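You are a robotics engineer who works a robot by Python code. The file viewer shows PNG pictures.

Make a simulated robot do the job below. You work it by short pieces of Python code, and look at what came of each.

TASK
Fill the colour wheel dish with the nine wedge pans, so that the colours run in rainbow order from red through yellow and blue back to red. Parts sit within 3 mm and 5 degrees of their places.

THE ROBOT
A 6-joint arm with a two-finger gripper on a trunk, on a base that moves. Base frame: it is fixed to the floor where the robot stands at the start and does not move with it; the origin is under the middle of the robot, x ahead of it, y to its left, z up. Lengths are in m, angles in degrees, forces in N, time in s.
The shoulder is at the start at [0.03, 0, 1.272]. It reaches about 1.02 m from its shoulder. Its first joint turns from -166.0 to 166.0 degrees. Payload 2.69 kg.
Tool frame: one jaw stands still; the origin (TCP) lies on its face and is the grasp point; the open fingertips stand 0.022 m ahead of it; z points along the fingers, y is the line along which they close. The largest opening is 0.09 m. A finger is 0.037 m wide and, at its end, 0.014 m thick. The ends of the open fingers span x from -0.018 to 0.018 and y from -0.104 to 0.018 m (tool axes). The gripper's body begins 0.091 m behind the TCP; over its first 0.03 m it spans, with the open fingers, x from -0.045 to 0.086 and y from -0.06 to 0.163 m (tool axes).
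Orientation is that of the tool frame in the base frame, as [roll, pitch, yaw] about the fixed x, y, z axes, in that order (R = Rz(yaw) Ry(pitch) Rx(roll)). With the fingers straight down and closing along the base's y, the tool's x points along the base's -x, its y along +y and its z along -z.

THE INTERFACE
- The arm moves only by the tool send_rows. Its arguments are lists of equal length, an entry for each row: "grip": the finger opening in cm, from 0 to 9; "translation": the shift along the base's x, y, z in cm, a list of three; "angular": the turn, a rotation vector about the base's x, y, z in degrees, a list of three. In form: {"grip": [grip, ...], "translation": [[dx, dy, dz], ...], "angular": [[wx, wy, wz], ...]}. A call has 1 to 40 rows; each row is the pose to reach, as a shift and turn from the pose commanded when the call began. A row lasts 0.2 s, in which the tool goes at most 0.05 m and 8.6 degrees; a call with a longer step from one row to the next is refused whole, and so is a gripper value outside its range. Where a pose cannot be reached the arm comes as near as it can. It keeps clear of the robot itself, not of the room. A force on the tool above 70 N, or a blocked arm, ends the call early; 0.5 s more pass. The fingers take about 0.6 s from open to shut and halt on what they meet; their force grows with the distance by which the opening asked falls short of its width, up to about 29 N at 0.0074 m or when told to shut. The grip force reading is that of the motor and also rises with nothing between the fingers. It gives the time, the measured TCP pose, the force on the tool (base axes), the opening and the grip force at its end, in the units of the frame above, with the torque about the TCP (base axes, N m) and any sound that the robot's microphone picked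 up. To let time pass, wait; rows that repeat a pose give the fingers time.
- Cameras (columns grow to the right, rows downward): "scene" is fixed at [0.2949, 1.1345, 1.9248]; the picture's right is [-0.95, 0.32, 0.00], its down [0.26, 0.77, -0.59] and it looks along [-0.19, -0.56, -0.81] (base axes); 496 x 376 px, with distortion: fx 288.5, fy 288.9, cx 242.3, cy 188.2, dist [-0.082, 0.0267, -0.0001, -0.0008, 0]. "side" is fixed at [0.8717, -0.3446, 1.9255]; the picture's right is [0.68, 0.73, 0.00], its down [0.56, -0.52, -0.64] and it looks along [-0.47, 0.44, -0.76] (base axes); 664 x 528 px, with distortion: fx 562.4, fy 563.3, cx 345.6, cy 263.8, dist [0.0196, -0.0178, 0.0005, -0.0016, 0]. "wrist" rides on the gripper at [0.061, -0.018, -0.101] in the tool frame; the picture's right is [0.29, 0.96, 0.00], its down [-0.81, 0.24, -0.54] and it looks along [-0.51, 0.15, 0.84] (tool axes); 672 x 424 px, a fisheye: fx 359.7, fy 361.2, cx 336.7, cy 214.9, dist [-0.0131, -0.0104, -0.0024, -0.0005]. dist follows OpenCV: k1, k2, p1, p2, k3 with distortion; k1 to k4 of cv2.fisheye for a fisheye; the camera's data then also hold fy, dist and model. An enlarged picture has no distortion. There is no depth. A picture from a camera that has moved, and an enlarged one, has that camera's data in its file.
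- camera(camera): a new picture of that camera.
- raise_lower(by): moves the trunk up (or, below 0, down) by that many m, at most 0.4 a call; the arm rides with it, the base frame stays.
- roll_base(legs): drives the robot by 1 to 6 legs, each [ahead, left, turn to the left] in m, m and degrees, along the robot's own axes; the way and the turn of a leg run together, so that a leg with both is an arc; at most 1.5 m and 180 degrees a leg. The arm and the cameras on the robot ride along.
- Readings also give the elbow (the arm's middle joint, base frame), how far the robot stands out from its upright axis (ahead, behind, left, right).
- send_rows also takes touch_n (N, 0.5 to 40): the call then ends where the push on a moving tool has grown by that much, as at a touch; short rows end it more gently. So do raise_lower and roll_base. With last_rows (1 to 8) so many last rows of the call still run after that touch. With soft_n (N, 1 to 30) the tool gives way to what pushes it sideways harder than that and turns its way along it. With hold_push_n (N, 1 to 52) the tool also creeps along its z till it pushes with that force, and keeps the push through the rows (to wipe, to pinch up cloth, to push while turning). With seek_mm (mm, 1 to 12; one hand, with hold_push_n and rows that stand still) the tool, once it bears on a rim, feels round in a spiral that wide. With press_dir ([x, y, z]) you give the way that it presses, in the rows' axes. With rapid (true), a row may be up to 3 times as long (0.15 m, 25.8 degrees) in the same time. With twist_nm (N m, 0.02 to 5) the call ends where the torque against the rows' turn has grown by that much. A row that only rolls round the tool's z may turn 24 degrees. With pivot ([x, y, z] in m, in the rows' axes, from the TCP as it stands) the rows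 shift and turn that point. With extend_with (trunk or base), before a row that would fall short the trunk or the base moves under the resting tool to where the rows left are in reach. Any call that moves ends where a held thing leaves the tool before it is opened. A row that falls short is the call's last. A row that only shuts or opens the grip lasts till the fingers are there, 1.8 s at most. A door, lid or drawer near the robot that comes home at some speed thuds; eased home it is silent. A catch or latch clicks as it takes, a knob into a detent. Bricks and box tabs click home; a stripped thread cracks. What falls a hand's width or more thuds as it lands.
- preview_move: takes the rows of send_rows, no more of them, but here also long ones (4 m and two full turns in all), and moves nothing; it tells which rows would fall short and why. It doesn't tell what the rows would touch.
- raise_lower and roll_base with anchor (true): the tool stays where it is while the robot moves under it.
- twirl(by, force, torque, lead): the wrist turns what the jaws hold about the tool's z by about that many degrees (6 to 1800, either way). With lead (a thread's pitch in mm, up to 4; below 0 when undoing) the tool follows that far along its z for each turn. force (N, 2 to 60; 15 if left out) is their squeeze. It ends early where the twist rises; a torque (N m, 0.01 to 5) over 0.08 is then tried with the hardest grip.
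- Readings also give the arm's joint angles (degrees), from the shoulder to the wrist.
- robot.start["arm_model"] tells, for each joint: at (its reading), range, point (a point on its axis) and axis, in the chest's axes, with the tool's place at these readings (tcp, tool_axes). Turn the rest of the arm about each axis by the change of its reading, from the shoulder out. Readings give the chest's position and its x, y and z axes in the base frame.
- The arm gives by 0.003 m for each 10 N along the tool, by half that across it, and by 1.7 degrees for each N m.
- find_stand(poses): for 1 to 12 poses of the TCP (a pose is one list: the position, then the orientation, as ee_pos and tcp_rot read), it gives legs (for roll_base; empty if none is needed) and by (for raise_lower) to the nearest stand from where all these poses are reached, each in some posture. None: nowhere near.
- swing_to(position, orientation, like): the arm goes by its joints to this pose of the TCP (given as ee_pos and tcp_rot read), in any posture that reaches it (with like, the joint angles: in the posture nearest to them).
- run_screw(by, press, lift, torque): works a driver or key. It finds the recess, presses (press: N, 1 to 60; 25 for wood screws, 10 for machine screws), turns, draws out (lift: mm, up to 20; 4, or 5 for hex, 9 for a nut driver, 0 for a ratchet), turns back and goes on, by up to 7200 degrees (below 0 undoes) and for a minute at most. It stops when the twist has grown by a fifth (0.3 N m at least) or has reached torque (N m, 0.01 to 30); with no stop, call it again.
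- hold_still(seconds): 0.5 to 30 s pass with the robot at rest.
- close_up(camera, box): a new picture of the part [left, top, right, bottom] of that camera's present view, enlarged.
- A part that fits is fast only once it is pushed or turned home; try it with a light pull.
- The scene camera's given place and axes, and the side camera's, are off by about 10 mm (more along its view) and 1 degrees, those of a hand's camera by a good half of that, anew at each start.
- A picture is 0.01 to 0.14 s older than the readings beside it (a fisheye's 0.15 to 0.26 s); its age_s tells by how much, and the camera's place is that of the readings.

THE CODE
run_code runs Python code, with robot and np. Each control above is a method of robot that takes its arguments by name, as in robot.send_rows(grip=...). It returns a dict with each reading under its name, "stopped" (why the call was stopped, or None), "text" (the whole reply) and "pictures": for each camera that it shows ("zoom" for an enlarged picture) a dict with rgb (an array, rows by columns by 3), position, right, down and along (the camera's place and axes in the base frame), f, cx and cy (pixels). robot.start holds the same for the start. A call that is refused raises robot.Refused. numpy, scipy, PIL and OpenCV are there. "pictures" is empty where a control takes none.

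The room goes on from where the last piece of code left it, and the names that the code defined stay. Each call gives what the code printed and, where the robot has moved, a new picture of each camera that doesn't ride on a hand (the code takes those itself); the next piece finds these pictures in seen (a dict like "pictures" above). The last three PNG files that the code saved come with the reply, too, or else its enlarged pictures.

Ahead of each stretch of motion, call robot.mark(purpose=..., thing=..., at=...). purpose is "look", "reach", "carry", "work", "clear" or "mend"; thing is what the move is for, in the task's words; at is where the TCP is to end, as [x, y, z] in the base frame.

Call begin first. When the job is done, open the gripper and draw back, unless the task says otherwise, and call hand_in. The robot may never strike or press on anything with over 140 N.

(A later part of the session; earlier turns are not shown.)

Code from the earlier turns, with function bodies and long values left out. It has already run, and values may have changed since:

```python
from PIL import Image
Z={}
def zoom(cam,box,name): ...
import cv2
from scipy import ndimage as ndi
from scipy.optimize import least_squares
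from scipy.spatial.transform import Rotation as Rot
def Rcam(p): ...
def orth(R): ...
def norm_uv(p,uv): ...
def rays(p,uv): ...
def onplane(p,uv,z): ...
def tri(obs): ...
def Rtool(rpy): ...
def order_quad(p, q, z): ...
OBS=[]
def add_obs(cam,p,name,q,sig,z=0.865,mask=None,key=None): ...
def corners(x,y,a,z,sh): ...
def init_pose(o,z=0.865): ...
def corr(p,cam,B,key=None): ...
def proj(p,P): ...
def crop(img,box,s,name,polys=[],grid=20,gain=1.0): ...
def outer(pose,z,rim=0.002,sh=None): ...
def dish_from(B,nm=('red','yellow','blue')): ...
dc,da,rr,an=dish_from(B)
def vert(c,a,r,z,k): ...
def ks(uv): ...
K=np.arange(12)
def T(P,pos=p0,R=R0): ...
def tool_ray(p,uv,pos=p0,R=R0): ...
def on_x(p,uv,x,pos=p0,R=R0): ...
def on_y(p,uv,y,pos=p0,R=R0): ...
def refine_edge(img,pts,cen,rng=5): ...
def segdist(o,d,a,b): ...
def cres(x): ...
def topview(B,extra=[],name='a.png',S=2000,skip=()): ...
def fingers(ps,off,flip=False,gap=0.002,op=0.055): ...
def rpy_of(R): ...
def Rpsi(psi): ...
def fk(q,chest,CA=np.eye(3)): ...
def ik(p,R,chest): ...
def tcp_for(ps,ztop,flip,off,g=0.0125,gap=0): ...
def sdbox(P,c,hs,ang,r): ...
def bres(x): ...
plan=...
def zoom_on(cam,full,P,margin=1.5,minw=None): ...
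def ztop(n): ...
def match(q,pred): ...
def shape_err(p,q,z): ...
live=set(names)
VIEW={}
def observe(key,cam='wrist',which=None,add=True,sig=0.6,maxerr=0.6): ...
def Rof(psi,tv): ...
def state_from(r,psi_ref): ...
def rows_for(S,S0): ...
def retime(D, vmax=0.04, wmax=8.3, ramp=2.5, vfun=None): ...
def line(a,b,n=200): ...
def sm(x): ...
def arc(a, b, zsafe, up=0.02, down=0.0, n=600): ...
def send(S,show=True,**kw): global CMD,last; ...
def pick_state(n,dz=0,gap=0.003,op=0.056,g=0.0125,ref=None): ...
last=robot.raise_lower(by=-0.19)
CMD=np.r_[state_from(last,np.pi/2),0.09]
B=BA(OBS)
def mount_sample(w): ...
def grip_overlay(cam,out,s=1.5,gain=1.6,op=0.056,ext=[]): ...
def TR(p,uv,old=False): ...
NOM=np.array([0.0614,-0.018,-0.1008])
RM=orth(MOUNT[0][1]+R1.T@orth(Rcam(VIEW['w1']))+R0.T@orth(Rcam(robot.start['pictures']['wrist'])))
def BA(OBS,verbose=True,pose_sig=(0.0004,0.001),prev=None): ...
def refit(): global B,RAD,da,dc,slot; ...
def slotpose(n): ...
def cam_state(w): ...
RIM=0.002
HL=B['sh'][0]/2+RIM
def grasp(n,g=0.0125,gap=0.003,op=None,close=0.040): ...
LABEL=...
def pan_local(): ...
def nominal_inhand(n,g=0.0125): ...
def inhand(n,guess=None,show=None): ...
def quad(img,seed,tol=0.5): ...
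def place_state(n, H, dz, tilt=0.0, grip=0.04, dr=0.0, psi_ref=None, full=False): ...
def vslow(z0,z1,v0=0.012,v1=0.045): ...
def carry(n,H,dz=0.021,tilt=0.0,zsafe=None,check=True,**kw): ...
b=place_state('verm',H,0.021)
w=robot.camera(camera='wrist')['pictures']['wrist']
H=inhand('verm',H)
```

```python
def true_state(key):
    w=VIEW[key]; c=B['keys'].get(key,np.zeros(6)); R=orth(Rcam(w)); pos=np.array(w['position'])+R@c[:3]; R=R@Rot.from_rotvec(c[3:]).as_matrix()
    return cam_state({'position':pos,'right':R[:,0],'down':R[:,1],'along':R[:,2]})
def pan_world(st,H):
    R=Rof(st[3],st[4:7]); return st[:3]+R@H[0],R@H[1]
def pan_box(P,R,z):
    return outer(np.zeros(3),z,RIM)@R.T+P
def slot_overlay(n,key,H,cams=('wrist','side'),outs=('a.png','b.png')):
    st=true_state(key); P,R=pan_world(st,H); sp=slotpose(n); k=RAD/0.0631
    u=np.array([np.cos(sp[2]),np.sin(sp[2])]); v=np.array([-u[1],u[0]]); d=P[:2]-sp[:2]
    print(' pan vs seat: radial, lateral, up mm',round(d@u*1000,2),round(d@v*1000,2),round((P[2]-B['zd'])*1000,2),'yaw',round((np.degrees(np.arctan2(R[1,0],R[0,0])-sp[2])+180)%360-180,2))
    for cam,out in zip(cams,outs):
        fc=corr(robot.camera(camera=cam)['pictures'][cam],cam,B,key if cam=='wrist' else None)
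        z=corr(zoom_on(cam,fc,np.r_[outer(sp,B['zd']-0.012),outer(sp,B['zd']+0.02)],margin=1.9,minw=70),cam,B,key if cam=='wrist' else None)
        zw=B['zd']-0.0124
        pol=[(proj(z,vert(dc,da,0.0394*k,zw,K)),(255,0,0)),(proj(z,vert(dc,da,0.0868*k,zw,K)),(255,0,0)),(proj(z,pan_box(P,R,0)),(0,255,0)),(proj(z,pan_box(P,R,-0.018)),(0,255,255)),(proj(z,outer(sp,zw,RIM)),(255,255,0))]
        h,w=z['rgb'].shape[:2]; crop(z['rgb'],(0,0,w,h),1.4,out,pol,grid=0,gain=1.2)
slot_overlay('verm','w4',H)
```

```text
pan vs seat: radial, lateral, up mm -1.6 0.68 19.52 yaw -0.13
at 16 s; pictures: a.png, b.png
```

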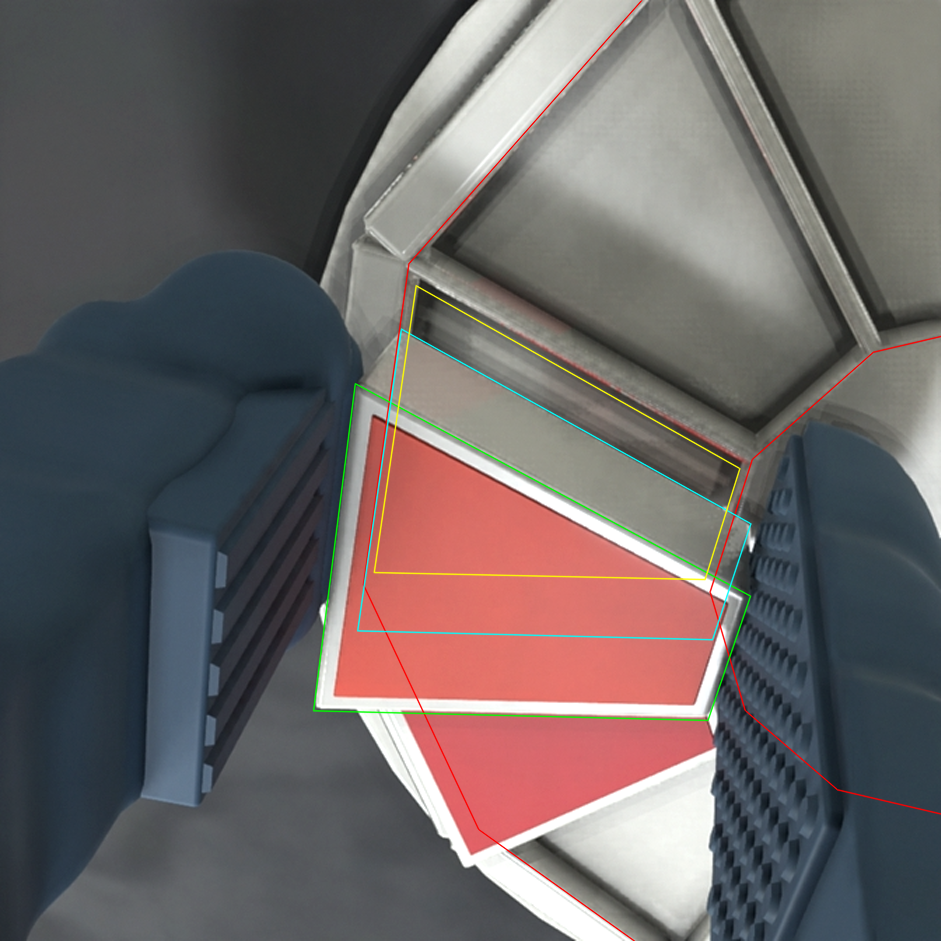

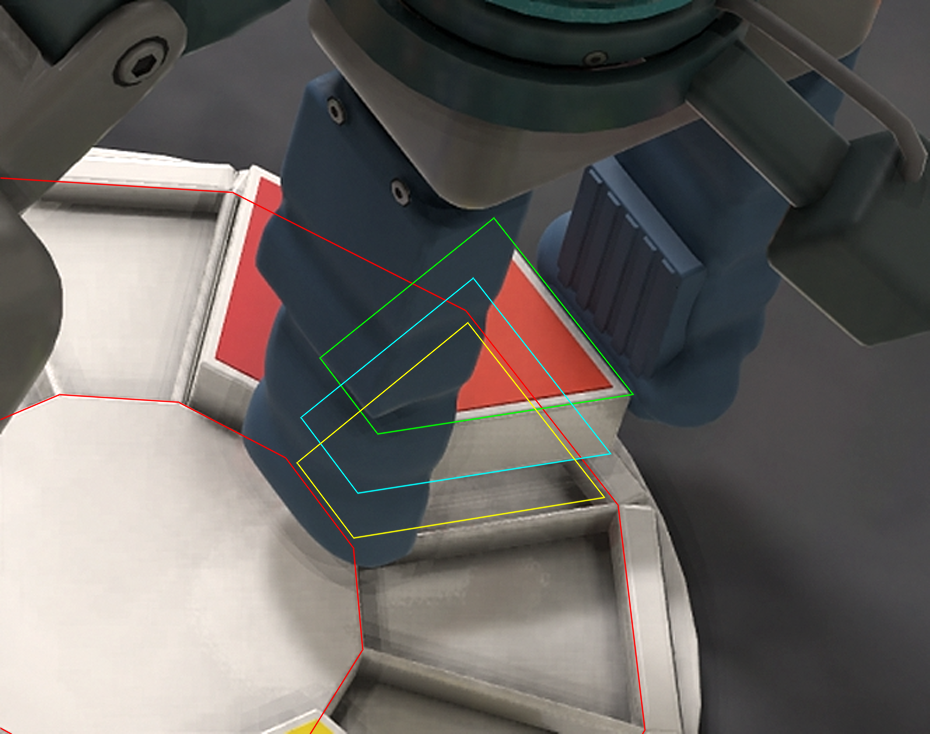

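```python
def lower(n,key,H,dz=0.0005,tilt=0.0,dr=0.0,touch=3):
    CMD[:7]=true_state(key); b=place_state(n,H,dz,tilt,grip=CMD[7],dr=dr,psi_ref=CMD[3])
    robot.mark(purpose='carry',thing=LABEL[n],at=[float(v) for v in b[:3]])
    s=np.linspace(0,1,200); D=CMD+(b-CMD)*sm(s/0.35)[:,None]; D[:,2]=CMD[2]+(b[2]-CMD[2])*s
    r=send(retime(D,vmax=0.003,ramp=1),touch_n=touch)
    w=robot.camera(camera='wrist')['pictures']['wrist']; st=cam_state(w); print(' vs goal mm',((st[:3]-b[:3])*1000).round(1)); CMD[:7]=st if r['stopped'] else CMD[:7]
    return r
r=lower('verm','w4',H); print(r['text'])
observe('w5',which=['yellow','blue','orange','indigo']); refit(); H2=inhand('verm',H); slot_overlay('verm','w5',H2)
```

```text
t 18.3 pos [0.5448, 0.3627, 0.8687] err mm [ 1.2 -0.3  1.2] deg [-0.15  0.13 -0.25  0.  ] F [1.5, 0.4, 2.3] open 0.0439 gf 14.1 j [-14.0, 31.8, 0.0, 117.1, 0.2, 30.7, -149.6] chest 1.0832 
 vs goal mm [-0.7 -0.4  0.5]
t: 18.3
ee_pos: [0.5448, 0.3627, 0.8687]
tcp_rot: [-179.8, -0.2, -16.7]
wrist_force: [1.5, 0.4, 2.3]
ft_torque: [0.04, 0.07, 0.01]
opening: 0.0439
grip_force: 14.1
joint angles: [-14.0, 31.8, 0.0, 117.1, 0.2, 30.7, -149.6]
elbow: [0.3205, 0.3045, 1.4112]
joints allow a turn about the tool's z of: [320.0, -20.0]
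trunk travel left (down, up): [-0.151, 0.389]
robot x, y, heading: [0.0487, 0.2484, -0.2]
stands out: [0.582, 0.27, 0.27, 0.27]
chest position: [0.0533, 0.249, 1.0832]
chest axes: [[1.0, -0.0019, -0.0029], [0.0019, 1.0, -0.0007], [0.0029, 0.0006, 1.0]]
  w5 yellow d mm [-0.8  0.4] da -0.05 scale 0.9937 err 0.07
  w5 blue d mm [-0.3  0.5] da -0.05 scale 1.0005 err 0.04
rms 0.4 mount corr mm [ 1.2 -0.1 -3.8] sd [0.4 0.7 1.1] [ 0.66 -0.06  0.28] z [0.8505 0.8587] shape [0.0404 0.0143 0.036 ]
 dish [0.5243 0.3264] 103.36 0.06226 last key w5 [ 0.1 -0.1 -0.6  0.7 -0.3 -0.3]
 in hand verm t mm [ -7.63 -21.74   8.14] nominal [ -7.8 -21.7   8. ] rot [0.07 0.09 0.04] res 0.2
 pan vs seat: radial, lateral, up mm -0.43 -0.36 1.58 yaw -0.18
at 18 s; pictures: scene, side, a.png, b.png
```

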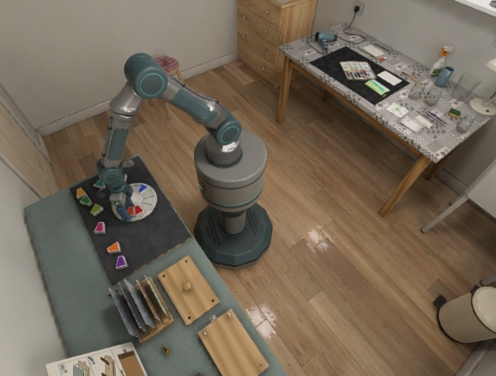

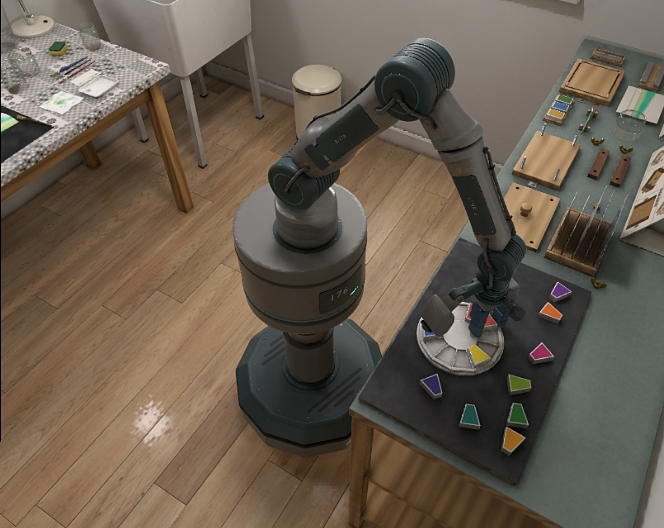

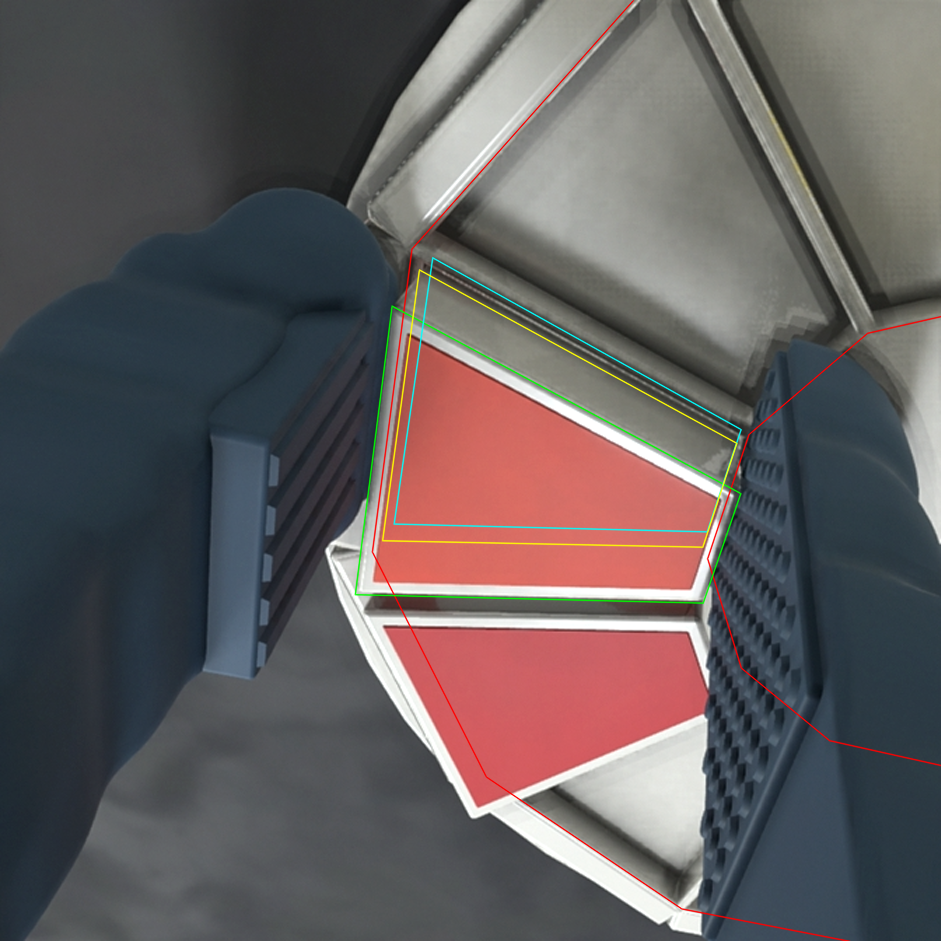

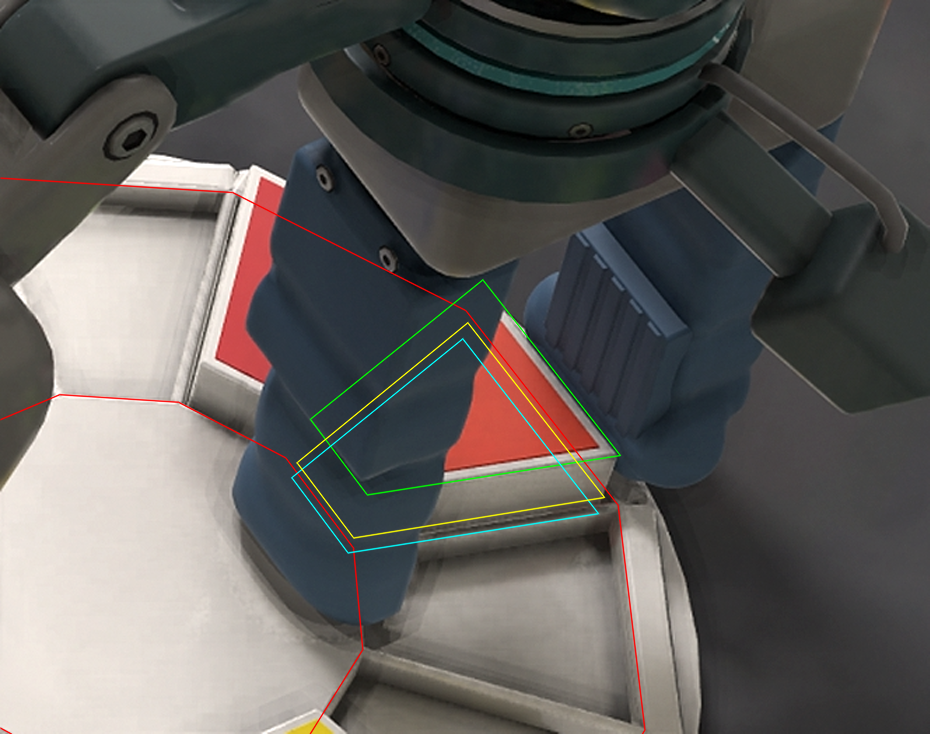

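```python
def release(n,op=0.056,up=0.028,back=0.002):
    a=CMD.copy(); R=Rof(a[3],a[4:7]); y=R[:,1]; zt=-R[:,2]
    S=[]
    for dy,dz,g in ((0,0,0.050),(0,0,0.054),(back*0.5,0.0005,op),(back,0.003,op),(back,0.010,op),(back,0.020,op),(back,up,op)):
        s=a.copy(); s[:3]+=y*dy+zt*dz; s[7]=g; S.append(s)
    robot.mark(purpose='clear',thing=LABEL[n],at=[float(v) for v in S[-1][:3]])
    send(np.array(S)); B['pose'][n+'_d']=slotpose(n); live.add(n+'_d')
def reach(n,dz=0.028,op=0.056,zsafe=0.905,gap=0.003):
    b=pick_state(n,dz=dz,op=op,gap=gap)
    robot.mark(purpose='reach',thing=LABEL[n],at=[float(v) for v in pick_state(n)[:3]])
    S=retime(arc(CMD,b,max(zsafe,CMD[2]),up=0,down=0.0)); print('rows',len(S),'psi',np.degrees([CMD[3],b[3]]).round(1))
    t=robot.preview_move(**rows_for(S[:40],CMD))['text']
    if 'every row' not in t: print(t); return None
    return send(S)
VN=[5]
def look(which=None):
    VN[0]+=1; key='w%02d'%VN[0]; observe(key,which=which); refit(); print(' arm err mm',((true_state(key)-CMD[:7])[:3]*1000).round(1),'key',(B['keys'].get(key,np.zeros(6))*1000).round(1)); return key
def dishpic(out='b.png',cam='side'):
    fc=corr(robot.camera(camera=cam)['pictures'][cam],cam,B); z=zoom_on(cam,fc,vert(dc,da,0.095,B['zd']-0.005,K),margin=1.1); Image.fromarray(z['rgb']).save(out)
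release('verm'); reach('indigo'); key=look(); observe('s1',cam='side',which=['verm_d','red','yellow','blue'],add=False)
Image.fromarray(VIEW[key]['rgb']).save('a.png'); dishpic()
```

```text
t 20.5 pos [0.5441, 0.3612, 0.896] err mm [1.  0.2 0.5] deg [-0.25  0.15  0.16  0.  ] F [-0.9, -0.1, 0.4] open 0.0561 gf 0.1 j [-13.7, 28.8, 0.0, 116.6, 0.3, 34.7, -149.9] chest 1.0832 
rows 14 psi [253.4 159.4]
t 24.1 pos [0.5497, 0.1988, 0.888] err mm [ 1.  -0.5 -0. ] deg [ 0.09  0.12 -0.26  0.  ] F [-0.4, 0.5, 0.8] open 0.0561 gf 0.0 j [6.0, 28.9, 0.0, 118.1, 0.5, 32.5, -76.1] chest 1.0837 
  w06 indigo d mm [ 0.  -0.8] da -0.0 scale 0.9937 err 0.02
  w06 lime d mm [-0.9 -1.7] da 0.07 scale 0.9974 err 0.1
  w06 magenta d mm [-0.9 -2.4] da 0.05 scale 0.9974 err 0.06
  w06 yellow d mm [-0.2 -2. ] da 0.45 scale 0.9888 err 0.43
rms 0.61 mount corr mm [ 1.1 -0.2 -3.8] sd [0.3 0.7 1.1] [ 0.65 -0.03  0.26] z [0.8503 0.8584] shape [0.0404 0.0143 0.036 ]
 dish [0.5242 0.3264] 103.39 0.0623 last key w5 [ 0.1 -0.3 -0.4  0.9 -0.3 -0.5]
 arm err mm [ 0.5 -0.6 -0.1] key [ 0.1  0.7 -0.5 -0.3  0.6  1.1]
  s1 verm_d d mm [0.1 0.1] da 0.01 scale 1.001 err 0.06
  s1 yellow d mm [-0.  0.] da 0.0 scale 1.0018 err 0.05
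at 24 s; pictures: scene, side, a.png, b.png
```

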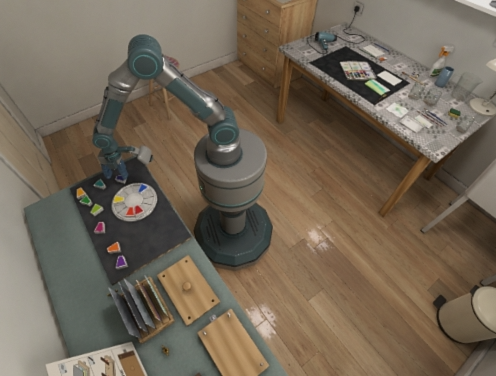

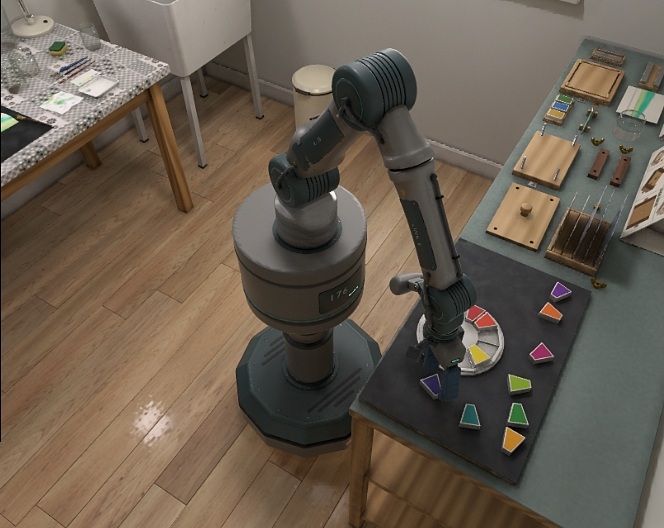

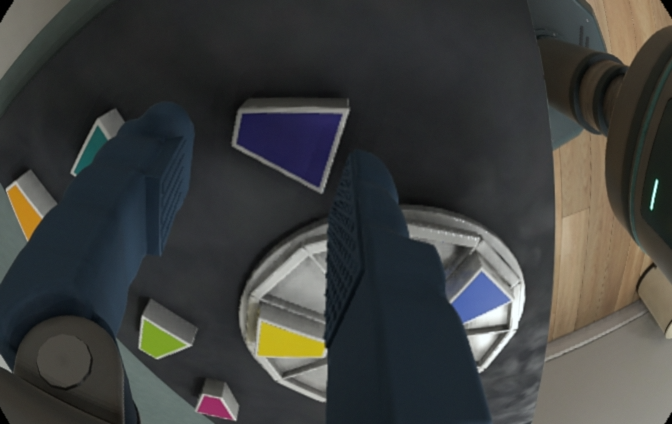

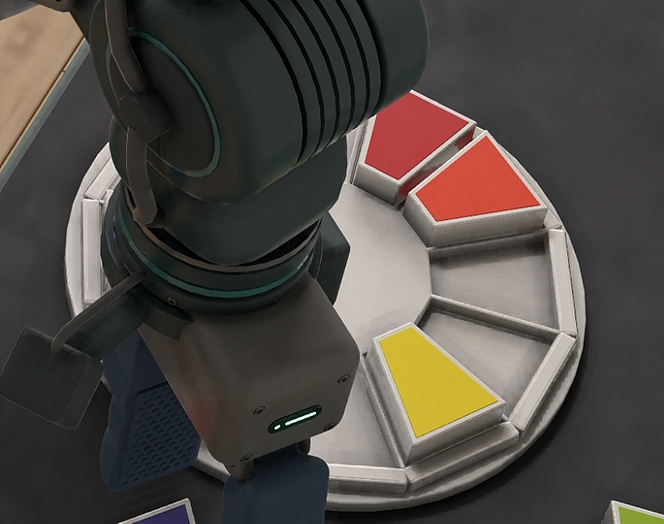

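```python
OBS[:]=[o for o in OBS if not(o['key']=='w06' and o['name']=='yellow')]
observe.__defaults__=('wrist',None,True,0.6,0.2)
BA.__defaults__=(True,(0.0006,0.001),None)
refit(); CMD[:7]=true_state(key)
def pick_and_carry(n,g=0.0125,gap=0.003,dz=0.014,tilt=0.0,zsafe=None):
    global H,key
    if not grasp(n,g=g,gap=gap): return False
    live.discard(n); H=inhand(n)
    if not(0.041<last['opening']<0.046): print('odd opening'); return False
    w=robot.camera(camera='wrist')['pictures']['wrist']; e=cam_state(w)-CMD[:7]; CMD[:7]+=0.5*e
    if carry(n,H,dz=dz,tilt=tilt,zsafe=zsafe) is None: return False
    key=look(); H=inhand(n,H); slot_overlay(n,key,H); return True
pick_and_carry('indigo',dz=0.018)
```

```text
rms 0.4 mount corr mm [ 1.1 -0.2 -3.8] sd [0.4 0.8 1.1] [ 0.66 -0.04  0.27] z [0.8502 0.8584] shape [0.0404 0.0143 0.036 ]
 dish [0.5242 0.3264] 103.38 0.06231 last key w5 [ 0.1 -0.3 -0.5  0.8 -0.4 -0.4]
t 25.8 pos [0.5495, 0.2, 0.8605] err mm [0.7 0.7 0.8] deg [ 0.3  -0.05  0.44  0.  ] F [-0.9, 1.0, -0.5] open 0.0561 gf 0.1 j [5.6, 32.3, 0.0, 118.0, -0.2, 29.8, -75.1] chest 1.0837 
t 26.6 pos [0.5518, 0.1997, 0.8605] err mm [0.5 1.4 0.8] deg [ 0.   -0.21  0.29  0.  ] F [0.3, 0.1, -0.3] open 0.0443 gf 14.1 j [5.6, 32.5, 0.0, 117.6, -0.3, 29.9, -74.8] chest 1.0837 
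 in hand indigo t mm [  8.48 -21.83   9.62] nominal [  7.  -22.2   9.5] rot [ 0.16 -0.16 -0.05] res 0.2
rows 8 psi [159.3 193.3]
t 28.7 pos [0.4424, 0.3161, 0.8873] err mm [2.  0.9 1.3] deg [-0.33  0.17  0.14  0.  ] F [-0.1, 0.5, 0.3] open 0.0443 gf 13.9 j [-10.6, 20.1, 0.0, 135.7, 0.5, 24.3, -93.0] chest 1.0846 
  w07 blue d mm [0.1 1.1] da -0.05 scale 1.006 err 0.03
rms 0.4 mount corr mm [ 1.3 -0.1 -3.8] sd [0.4 0.8 1.1] [ 0.67 -0.07  0.32] z [0.8504 0.8586] shape [0.0404 0.0143 0.036 ]
 dish [0.5243 0.3265] 103.31 0.0623 last key w5 [ 0.  -0.2 -0.6  0.7 -0.5 -0.3]
 arm err mm [0.7 0.2 1.3] key [ 0.3 -0.7  0.2  0.2  0.3 -0.1]
 in hand indigo t mm [  8.73 -21.71   9.52] nominal [  8.5 -21.8   9.6] rot [-0.02 -0.13  0.06] res 0.1
 pan vs seat: radial, lateral, up mm -0.39 0.45 19.11 yaw -0.24
at 29 s; pictures: scene, side, a.png, b.png
```

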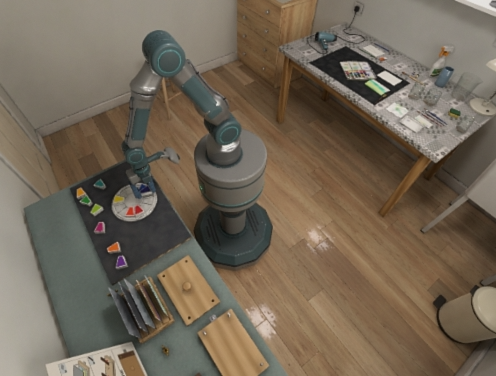

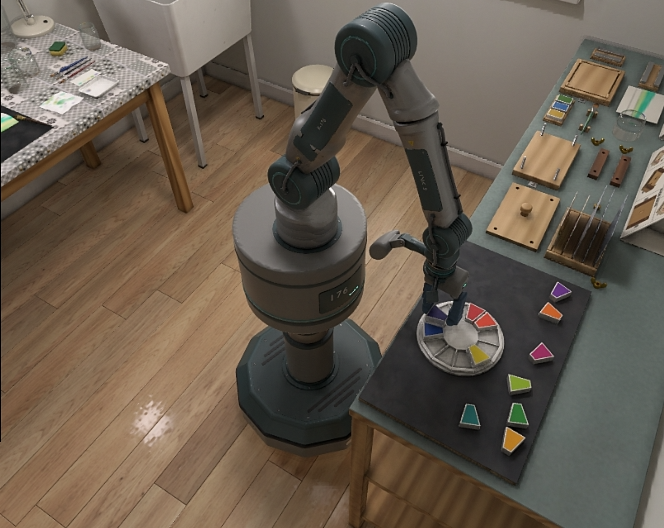

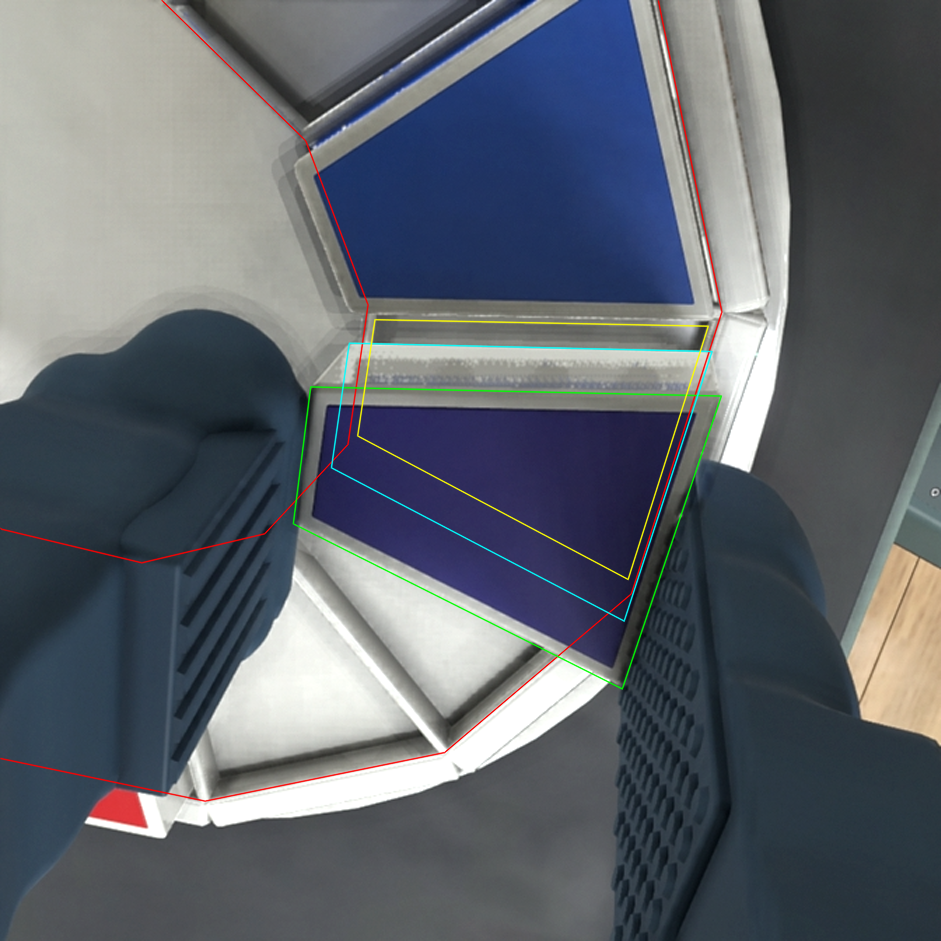

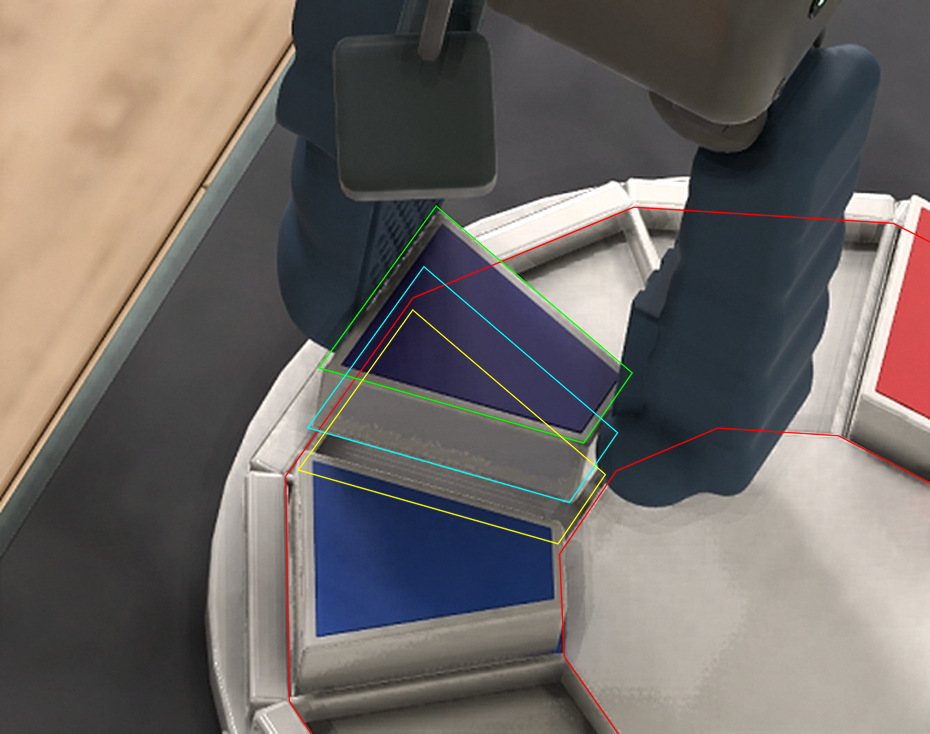

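```python
def seat(n,dz=0.0008,tilt=0.0,dr=0.0,touch=3):
    global key,H
    r=lower(n,key,H,dz=dz,tilt=tilt,dr=dr,touch=touch); key=look(); H=inhand(n,H); slot_overlay(n,key,H); return r
seat('indigo')
q=zoom('wrist',[130,70,300,240],'w_cap'); crop(q['rgb'],(0,0,672,672),1.3,'c.png',gain=2,grid=50); capkey=key
```

```text
t 30.4 pos [0.4407, 0.317, 0.8696] err mm [0.1 1.4 0.7] deg [ 0.18 -0.17 -0.14 -0.  ] F [0.7, -0.8, -0.7] open 0.0443 gf 14.1 j [-10.9, 22.6, 0.0, 136.4, -0.2, 20.6, -92.4] chest 1.0846 
 vs goal mm [-1.1  0.1 -1. ]
rms 0.4 mount corr mm [ 1.3 -0.1 -3.8] sd [0.4 0.8 1.1] [ 0.67 -0.07  0.32] z [0.8504 0.8586] shape [0.0404 0.0143 0.036 ]
 dish [0.5243 0.3265] 103.31 0.0623 last key w5 [ 0.  -0.2 -0.6  0.7 -0.5 -0.3]
 arm err mm [-1.1  0.1 -1. ] key [0. 0. 0. 0. 0. 0.]
 in hand indigo t mm [  8.72 -21.73   9.58] nominal [  8.7 -21.7   9.5] rot [ 0.09 -0.05  0.02] res 0.1
 pan vs seat: radial, lateral, up mm 0.96 -0.41 -0.13 yaw 0.11
w_cap 3.12 times; it has an f, cx and cy of its own (672, 672, 3) 1123.3 787.3 566.4
at 30 s; pictures: scene, side, b.png, w_cap.png, c.png
```

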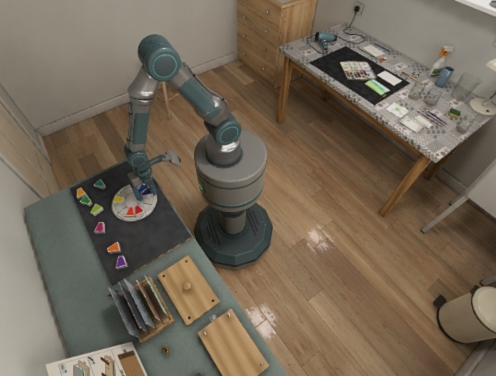

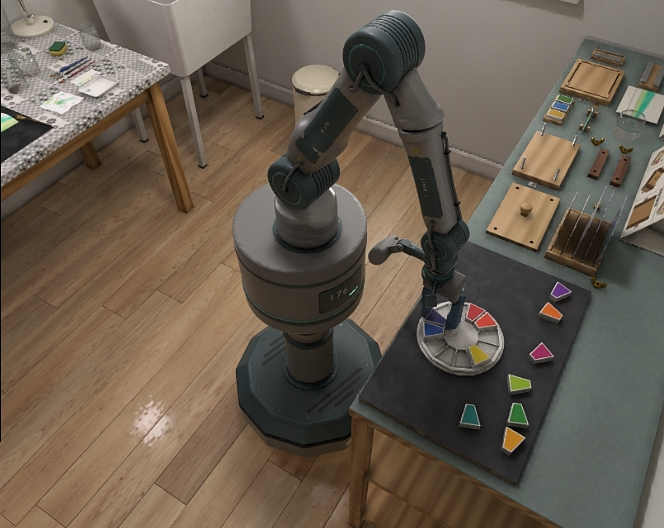

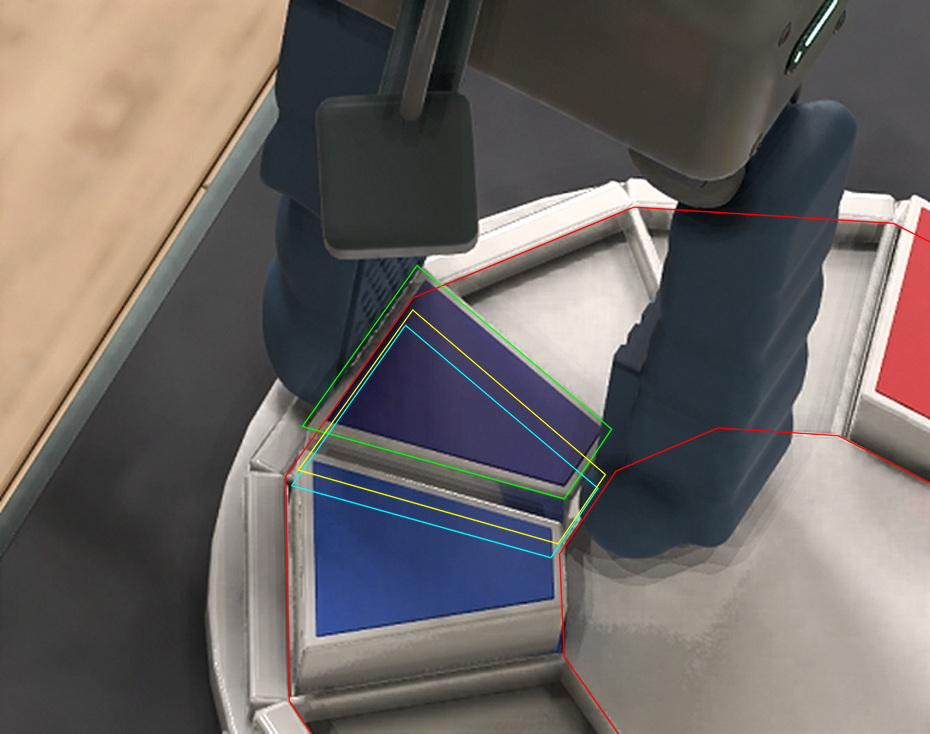

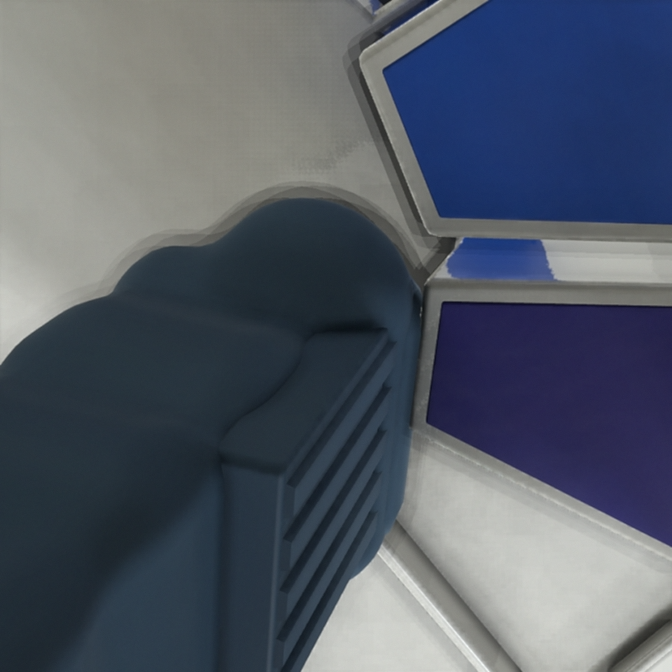

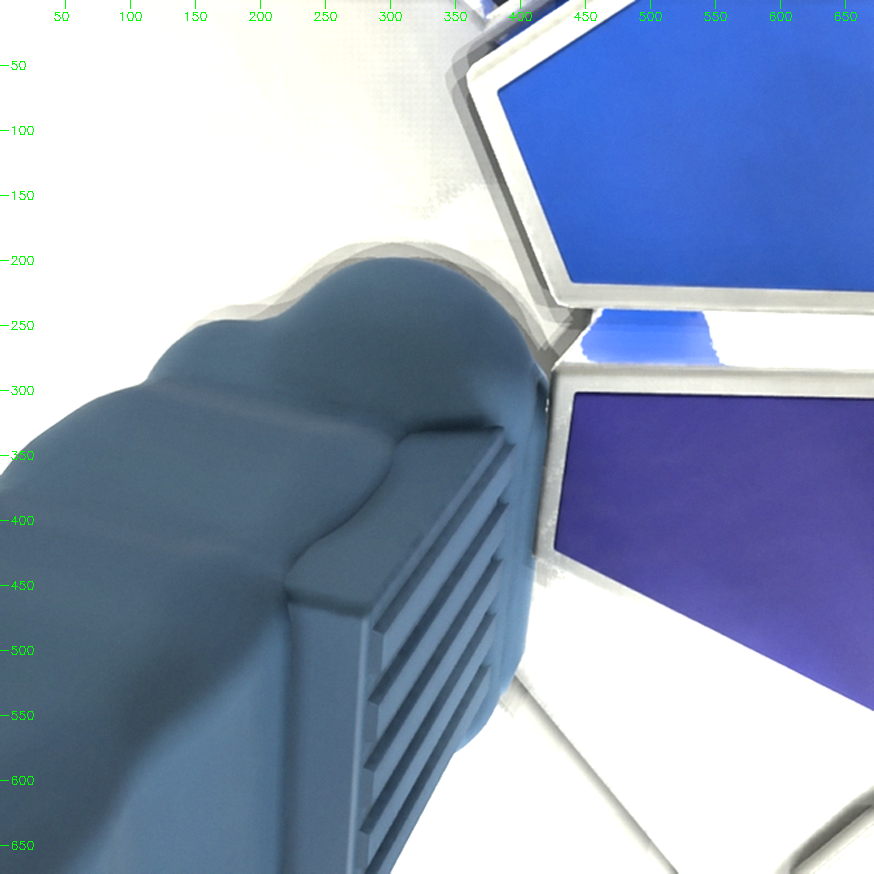

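```python
wc=corr(Z['w_cap'],'wrist',B); st=cam_state(Z['w_cap']); Rt=Rof(st[3],st[4:7])
def redge(img,pts,cens,rng=7):
    ch=cv2.GaussianBlur(img.astype(np.float32),(3,3),0)[...,0]; out=[]
    for p,c in zip(np.array(pts,float),cens):
        n=(p-c)/np.linalg.norm(p-c); s=np.arange(-rng,rng+.01,.25); P=p+s[:,None]*n
        out.append(P[np.argmax(np.gradient(ndi.map_coordinates(ch,[P[:,1],P[:,0]],order=1)))])
    return np.array(out)
pts=[(245,222),(270,205),(300,198),(330,203),(360,218),(385,240),(403,266),(408,460),(405,490),(392,527),(377,555),(363,570)]
e=redge(wc['rgb'],pts,[np.array([305,315])]*7+[np.array([300,450]),np.array([300,480])]+[np.array([300,480])]*3); print(e.round(1).tolist())
o,D=tool_ray(wc,e,st[:3],Rt)
def cr_(x):
    yc,zc,r,h,xc=x
    return np.r_[[(segdist(o,d,np.array([xc-h,yc,zc]),np.array([xc+h,yc,zc]))-r)/0.0002 for d in D],(yc+r+0.0437)/0.0005,xc/0.0005]
s=least_squares(cr_,[-0.054,0.012,0.01,0.012,0],x_scale=0.001); print(s.x,np.sqrt(np.diag(np.linalg.inv(s.jac.T@s.jac))),s.fun.round(1))
```

```text
[[242.8, 218.6], [267.9, 198.3], [300.0, 197.3], [331.1, 198.1], [363.0, 212.8], [387.7, 237.4], [404.3, 265.3], [407.3, 459.9], [404.8, 490.0], [390.7, 526.3], [375.2, 553.3], [362.4, 569.2]]
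[-0.0546  0.0093  0.0109  0.0114  0.0001] [0.0003 0.0009 0.0002 0.0003 0.0005] [-2.4  1.5  0.1  1.8  1.1 -1.1 -2.9  1.2  1.9 -1.6 -0.8  1.1 -0.   0.3]
at 30 s; pictures: none, as the robot has not moved
```

```python
def dist_poly(A,Bp):
    def sp(p,a,b):
        t=np.clip((p-a)@(b-a)/max((b-a)@(b-a),1e-12),0,1); return np.linalg.norm(p-a-t*(b-a))
    d=min(min(sp(p,Y[i],Y[(i+1)%len(Y)]) for p in X for i in range(len(Y))) for X,Y in ((A,Bp),(Bp,A)))
    ins=any(cv2.pointPolygonTest((Y*1e4).astype(np.float32),tuple(map(float,p*1e4)),False)>0 for X,Y in ((A,Bp),(Bp,A)) for p in X)
    return -d if ins else d
def pick_room(n,gap=0.003,op=0.056):
    s=pick_state(n,gap=gap); R=Rof(s[3],s[4:7])
    F=T([[-.0185,0,0],[.0185,0,0],[.0185,.0165,0],[-.0185,.0165,0]],s[:3],R)[:,:2]
    C=T([[np.sign(np.cos(t))*0.0115+0.011*np.cos(t),-op-0.011+0.011*np.sin(t),0] for t in np.linspace(0.01,2*np.pi,30)],s[:3],R)[:,:2]
    J=T([[-.0185,-op-0.011,0],[.0185,-op-0.011,0],[.0185,-op-0.031,0],[-.0185,-op-0.031,0]],s[:3],R)[:,:2]
    for m in sorted(live):
        if m==n: continue
        O=outer(B['pose'][m],0,RIM)[:,:2]; d=[dist_poly(X,O)*1000 for X in (F,C,J)]
        if min(d)<15: print(' room',n,m,np.round(d,1))
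for n in ('violet','lime','teal','green'): pick_room(n)
release('indigo'); reach('violet',dz=0.030,zsafe=0.91); key=look(); observe('s2',cam='side',which=['indigo_d','verm_d','red','yellow','blue'],add=False)
Image.fromarray(VIEW[key]['rgb']).save('a.png'); dishpic()
```

```text
room violet orange [ 4.8 77.4 88.3]
 room green amber [-1.3 66.7 75.8]
 room green lime [72.5 -0.4 -0.1]
t 32.8 pos [0.439, 0.3151, 0.8966] err mm [ 0.4 -0.1 -0.3] deg [ 0.18 -0.07 -0.12 -0.  ] F [0.5, -0.2, -0.3] open 0.0563 gf 0.1 j [-10.8, 18.3, 0.0, 136.1, -0.2, 25.4, -92.5] chest 1.0846 
rows 12 psi [193.3 268.1]
t 36.3 pos [0.6107, 0.5698, 0.8889] err mm [-1.3  0.5 -1. ] deg [ 0.21  0.1  -0.    0.  ] F [0.3, 0.5, 0.1] open 0.0563 gf 0.0 j [-31.3, 44.0, 0.0, 87.7, 0.0, 48.1, -147.1] chest 1.0847 
  w09 blue d mm [ 1.5 -0.3] da 0.07 scale 0.9992 err 0.04
  w09 indigo_d d mm [1.9 0.3] da 0.22 scale 1.0013 err 0.03
  w09 magenta d mm [ 1.6 -0.5] da 0.04 scale 1.0052 err 0.03
  w09 red d mm [ 1.2 -0.4] da 0.11 scale 1.0043 err 0.06
  w09 verm_d d mm [ 1.5 -0. ] da 0.02 scale 1.0046 err 0.07
  w09 violet d mm [1.  0.6] da 0.13 scale 1.0071 err 0.02
  w09 yellow d mm [ 1.4 -0.5] da 0.05 scale 1.0034 err 0.18
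rms 0.42 mount corr mm [ 1.3 -0.4 -3.9] sd [0.3 0.7 1.1] [ 0.64 -0.08  0.38] z [0.8505 0.8586] shape [0.0404 0.0143 0.036 ]
 dish [0.5246 0.3267] 103.26 0.06235 last key w5 [ 0.  -0.4 -0.7  1.  -0.4 -0.5]
 arm err mm [-2.3 -1.4 -0.3] key [-0.   0.2  1.  -0.9 -0.1  1.1]
  s2 indigo_d d mm [-0.2 -0.3] da -0.08 scale 1.0014 err 0.05
  s2 verm_d d mm [-0.  -0.2] da -0.1 scale 1.0012 err 0.06
  s2 red d mm [ 0.  -0.1] da -0.01 scale 1.0028 err 0.05
  s2 yellow d mm [-0.1  0. ] da 0.04 scale 1.0019 err 0.04
  s2 blue d mm [-0.  0.] da 0.05 scale 1.0021 err 0.06
at 36 s; pictures: scene, side, a.png, b.png
```

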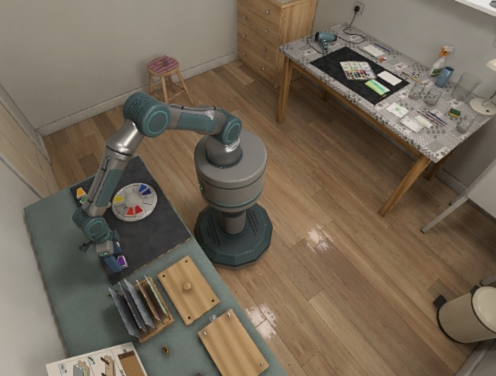

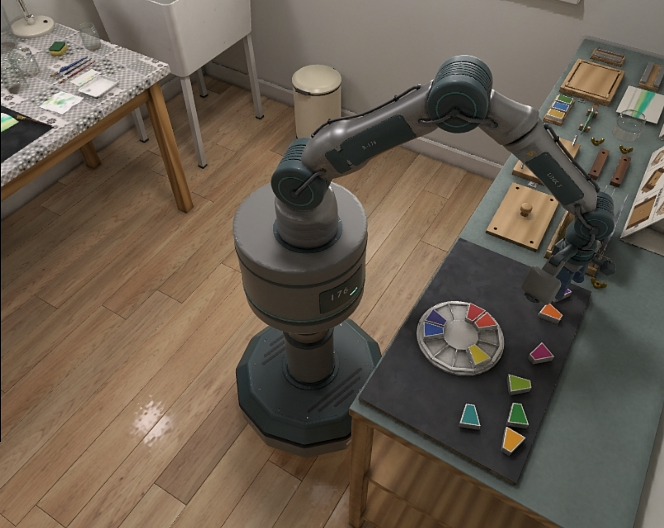

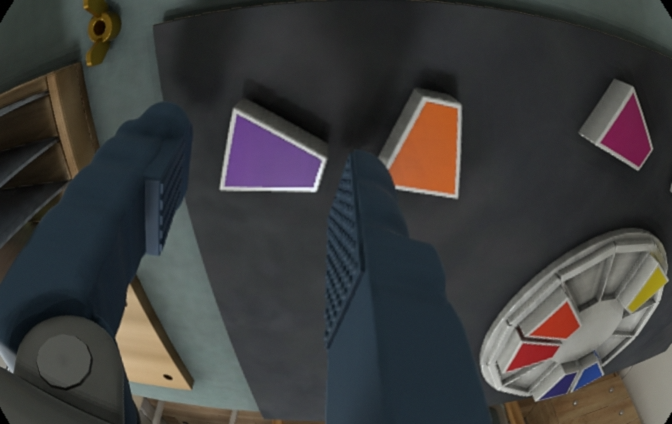

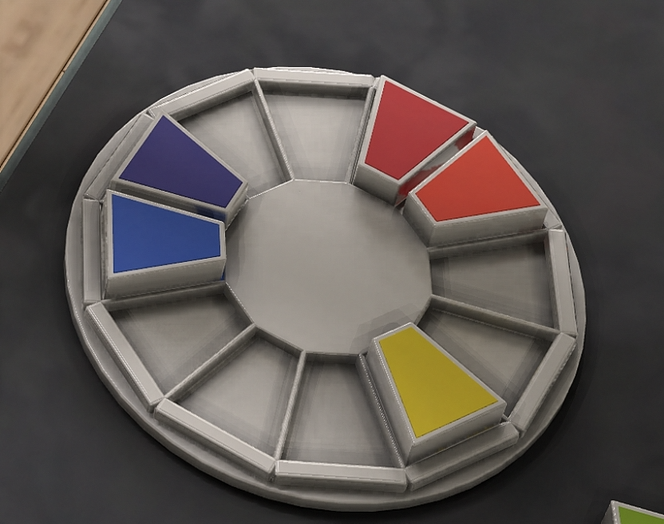

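```python
CMD[:7]=true_state(key)
pick_and_carry('violet',g=0.0133,gap=0.0027,dz=0.016,zsafe=0.91)
```

```text
t 38.0 pos [0.6152, 0.5715, 0.8593] err mm [2.7 1.3 0.1] deg [-0.28  0.    0.1   0.  ] F [0.1, -0.5, 0.5] open 0.0563 gf 0.1 j [-31.4, 47.1, 0.0, 86.9, 0.0, 45.9, -146.5] chest 1.0847 
t 38.9 pos [0.6147, 0.5739, 0.859] err mm [ 2.1  1.3 -0.2] deg [-0.28 -0.1   0.1   0.  ] F [-0.1, 0.6, 0.8] open 0.044 gf 13.9 j [-31.5, 47.3, 0.0, 86.5, 0.0, 46.1, -146.5] chest 1.0847 
 in hand violet t mm [ -9.05 -22.01   8.82] nominal [ -8.  -22.2   9.5] rot [-0.02 -0.1  -0.16] res 0.1
rows 39 psi [267.9 -16.9]
t 47.8 pos [0.4909, 0.3476, 0.8833] err mm [ 2.3  0.7 -0.1] deg [0.29 0.06 0.19 0.  ] F [0.1, 0.5, -0.9] open 0.044 gf 14.5 j [-13.7, 25.3, 0.0, 126.6, 0.0, 28.1, 120.2] chest 1.0839 
  w10 amber d mm [-1.   1.2] da -0.12 scale 0.9983 err 0.07
  w10 green d mm [-0.7  0.7] da -0.07 scale 0.9978 err 0.03
  w10 red d mm [0.7 0.2] da -0.06 scale 0.995 err 0.01
  w10 teal d mm [-0.4  1.1] da -0.06 scale 0.9974 err 0.03
  w10 verm_d d mm [0.4 0.2] da -0.14 scale 0.9944 err 0.01
  w10 yellow d mm [0.2 0.6] da -0.01 scale 0.9974 err 0.01
rms 0.43 mount corr mm [ 1.3 -0.6 -3.9] sd [0.3 0.7 1.1] [ 0.64 -0.07  0.38] z [0.8503 0.8584] shape [0.0405 0.0144 0.0361]
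 dish [0.5248 0.3268] 103.25 0.06239 last key w5 [ 0.1 -0.6 -0.7  1.1 -0.4 -0.6]
 arm err mm [ 1.1 -0.7  0.6] key [-0.5  0.3 -0.4 -0.2  0.5 -0.5]
 in hand violet t mm [ -9.12 -22.17   9.05] nominal [ -9.  -22.    8.8] rot [0.1  0.01 0.07] res 0.3
 pan vs seat: radial, lateral, up mm -1.12 0.71 16.5 yaw 0.32
at 48 s; pictures: scene, side, a.png, b.png
```

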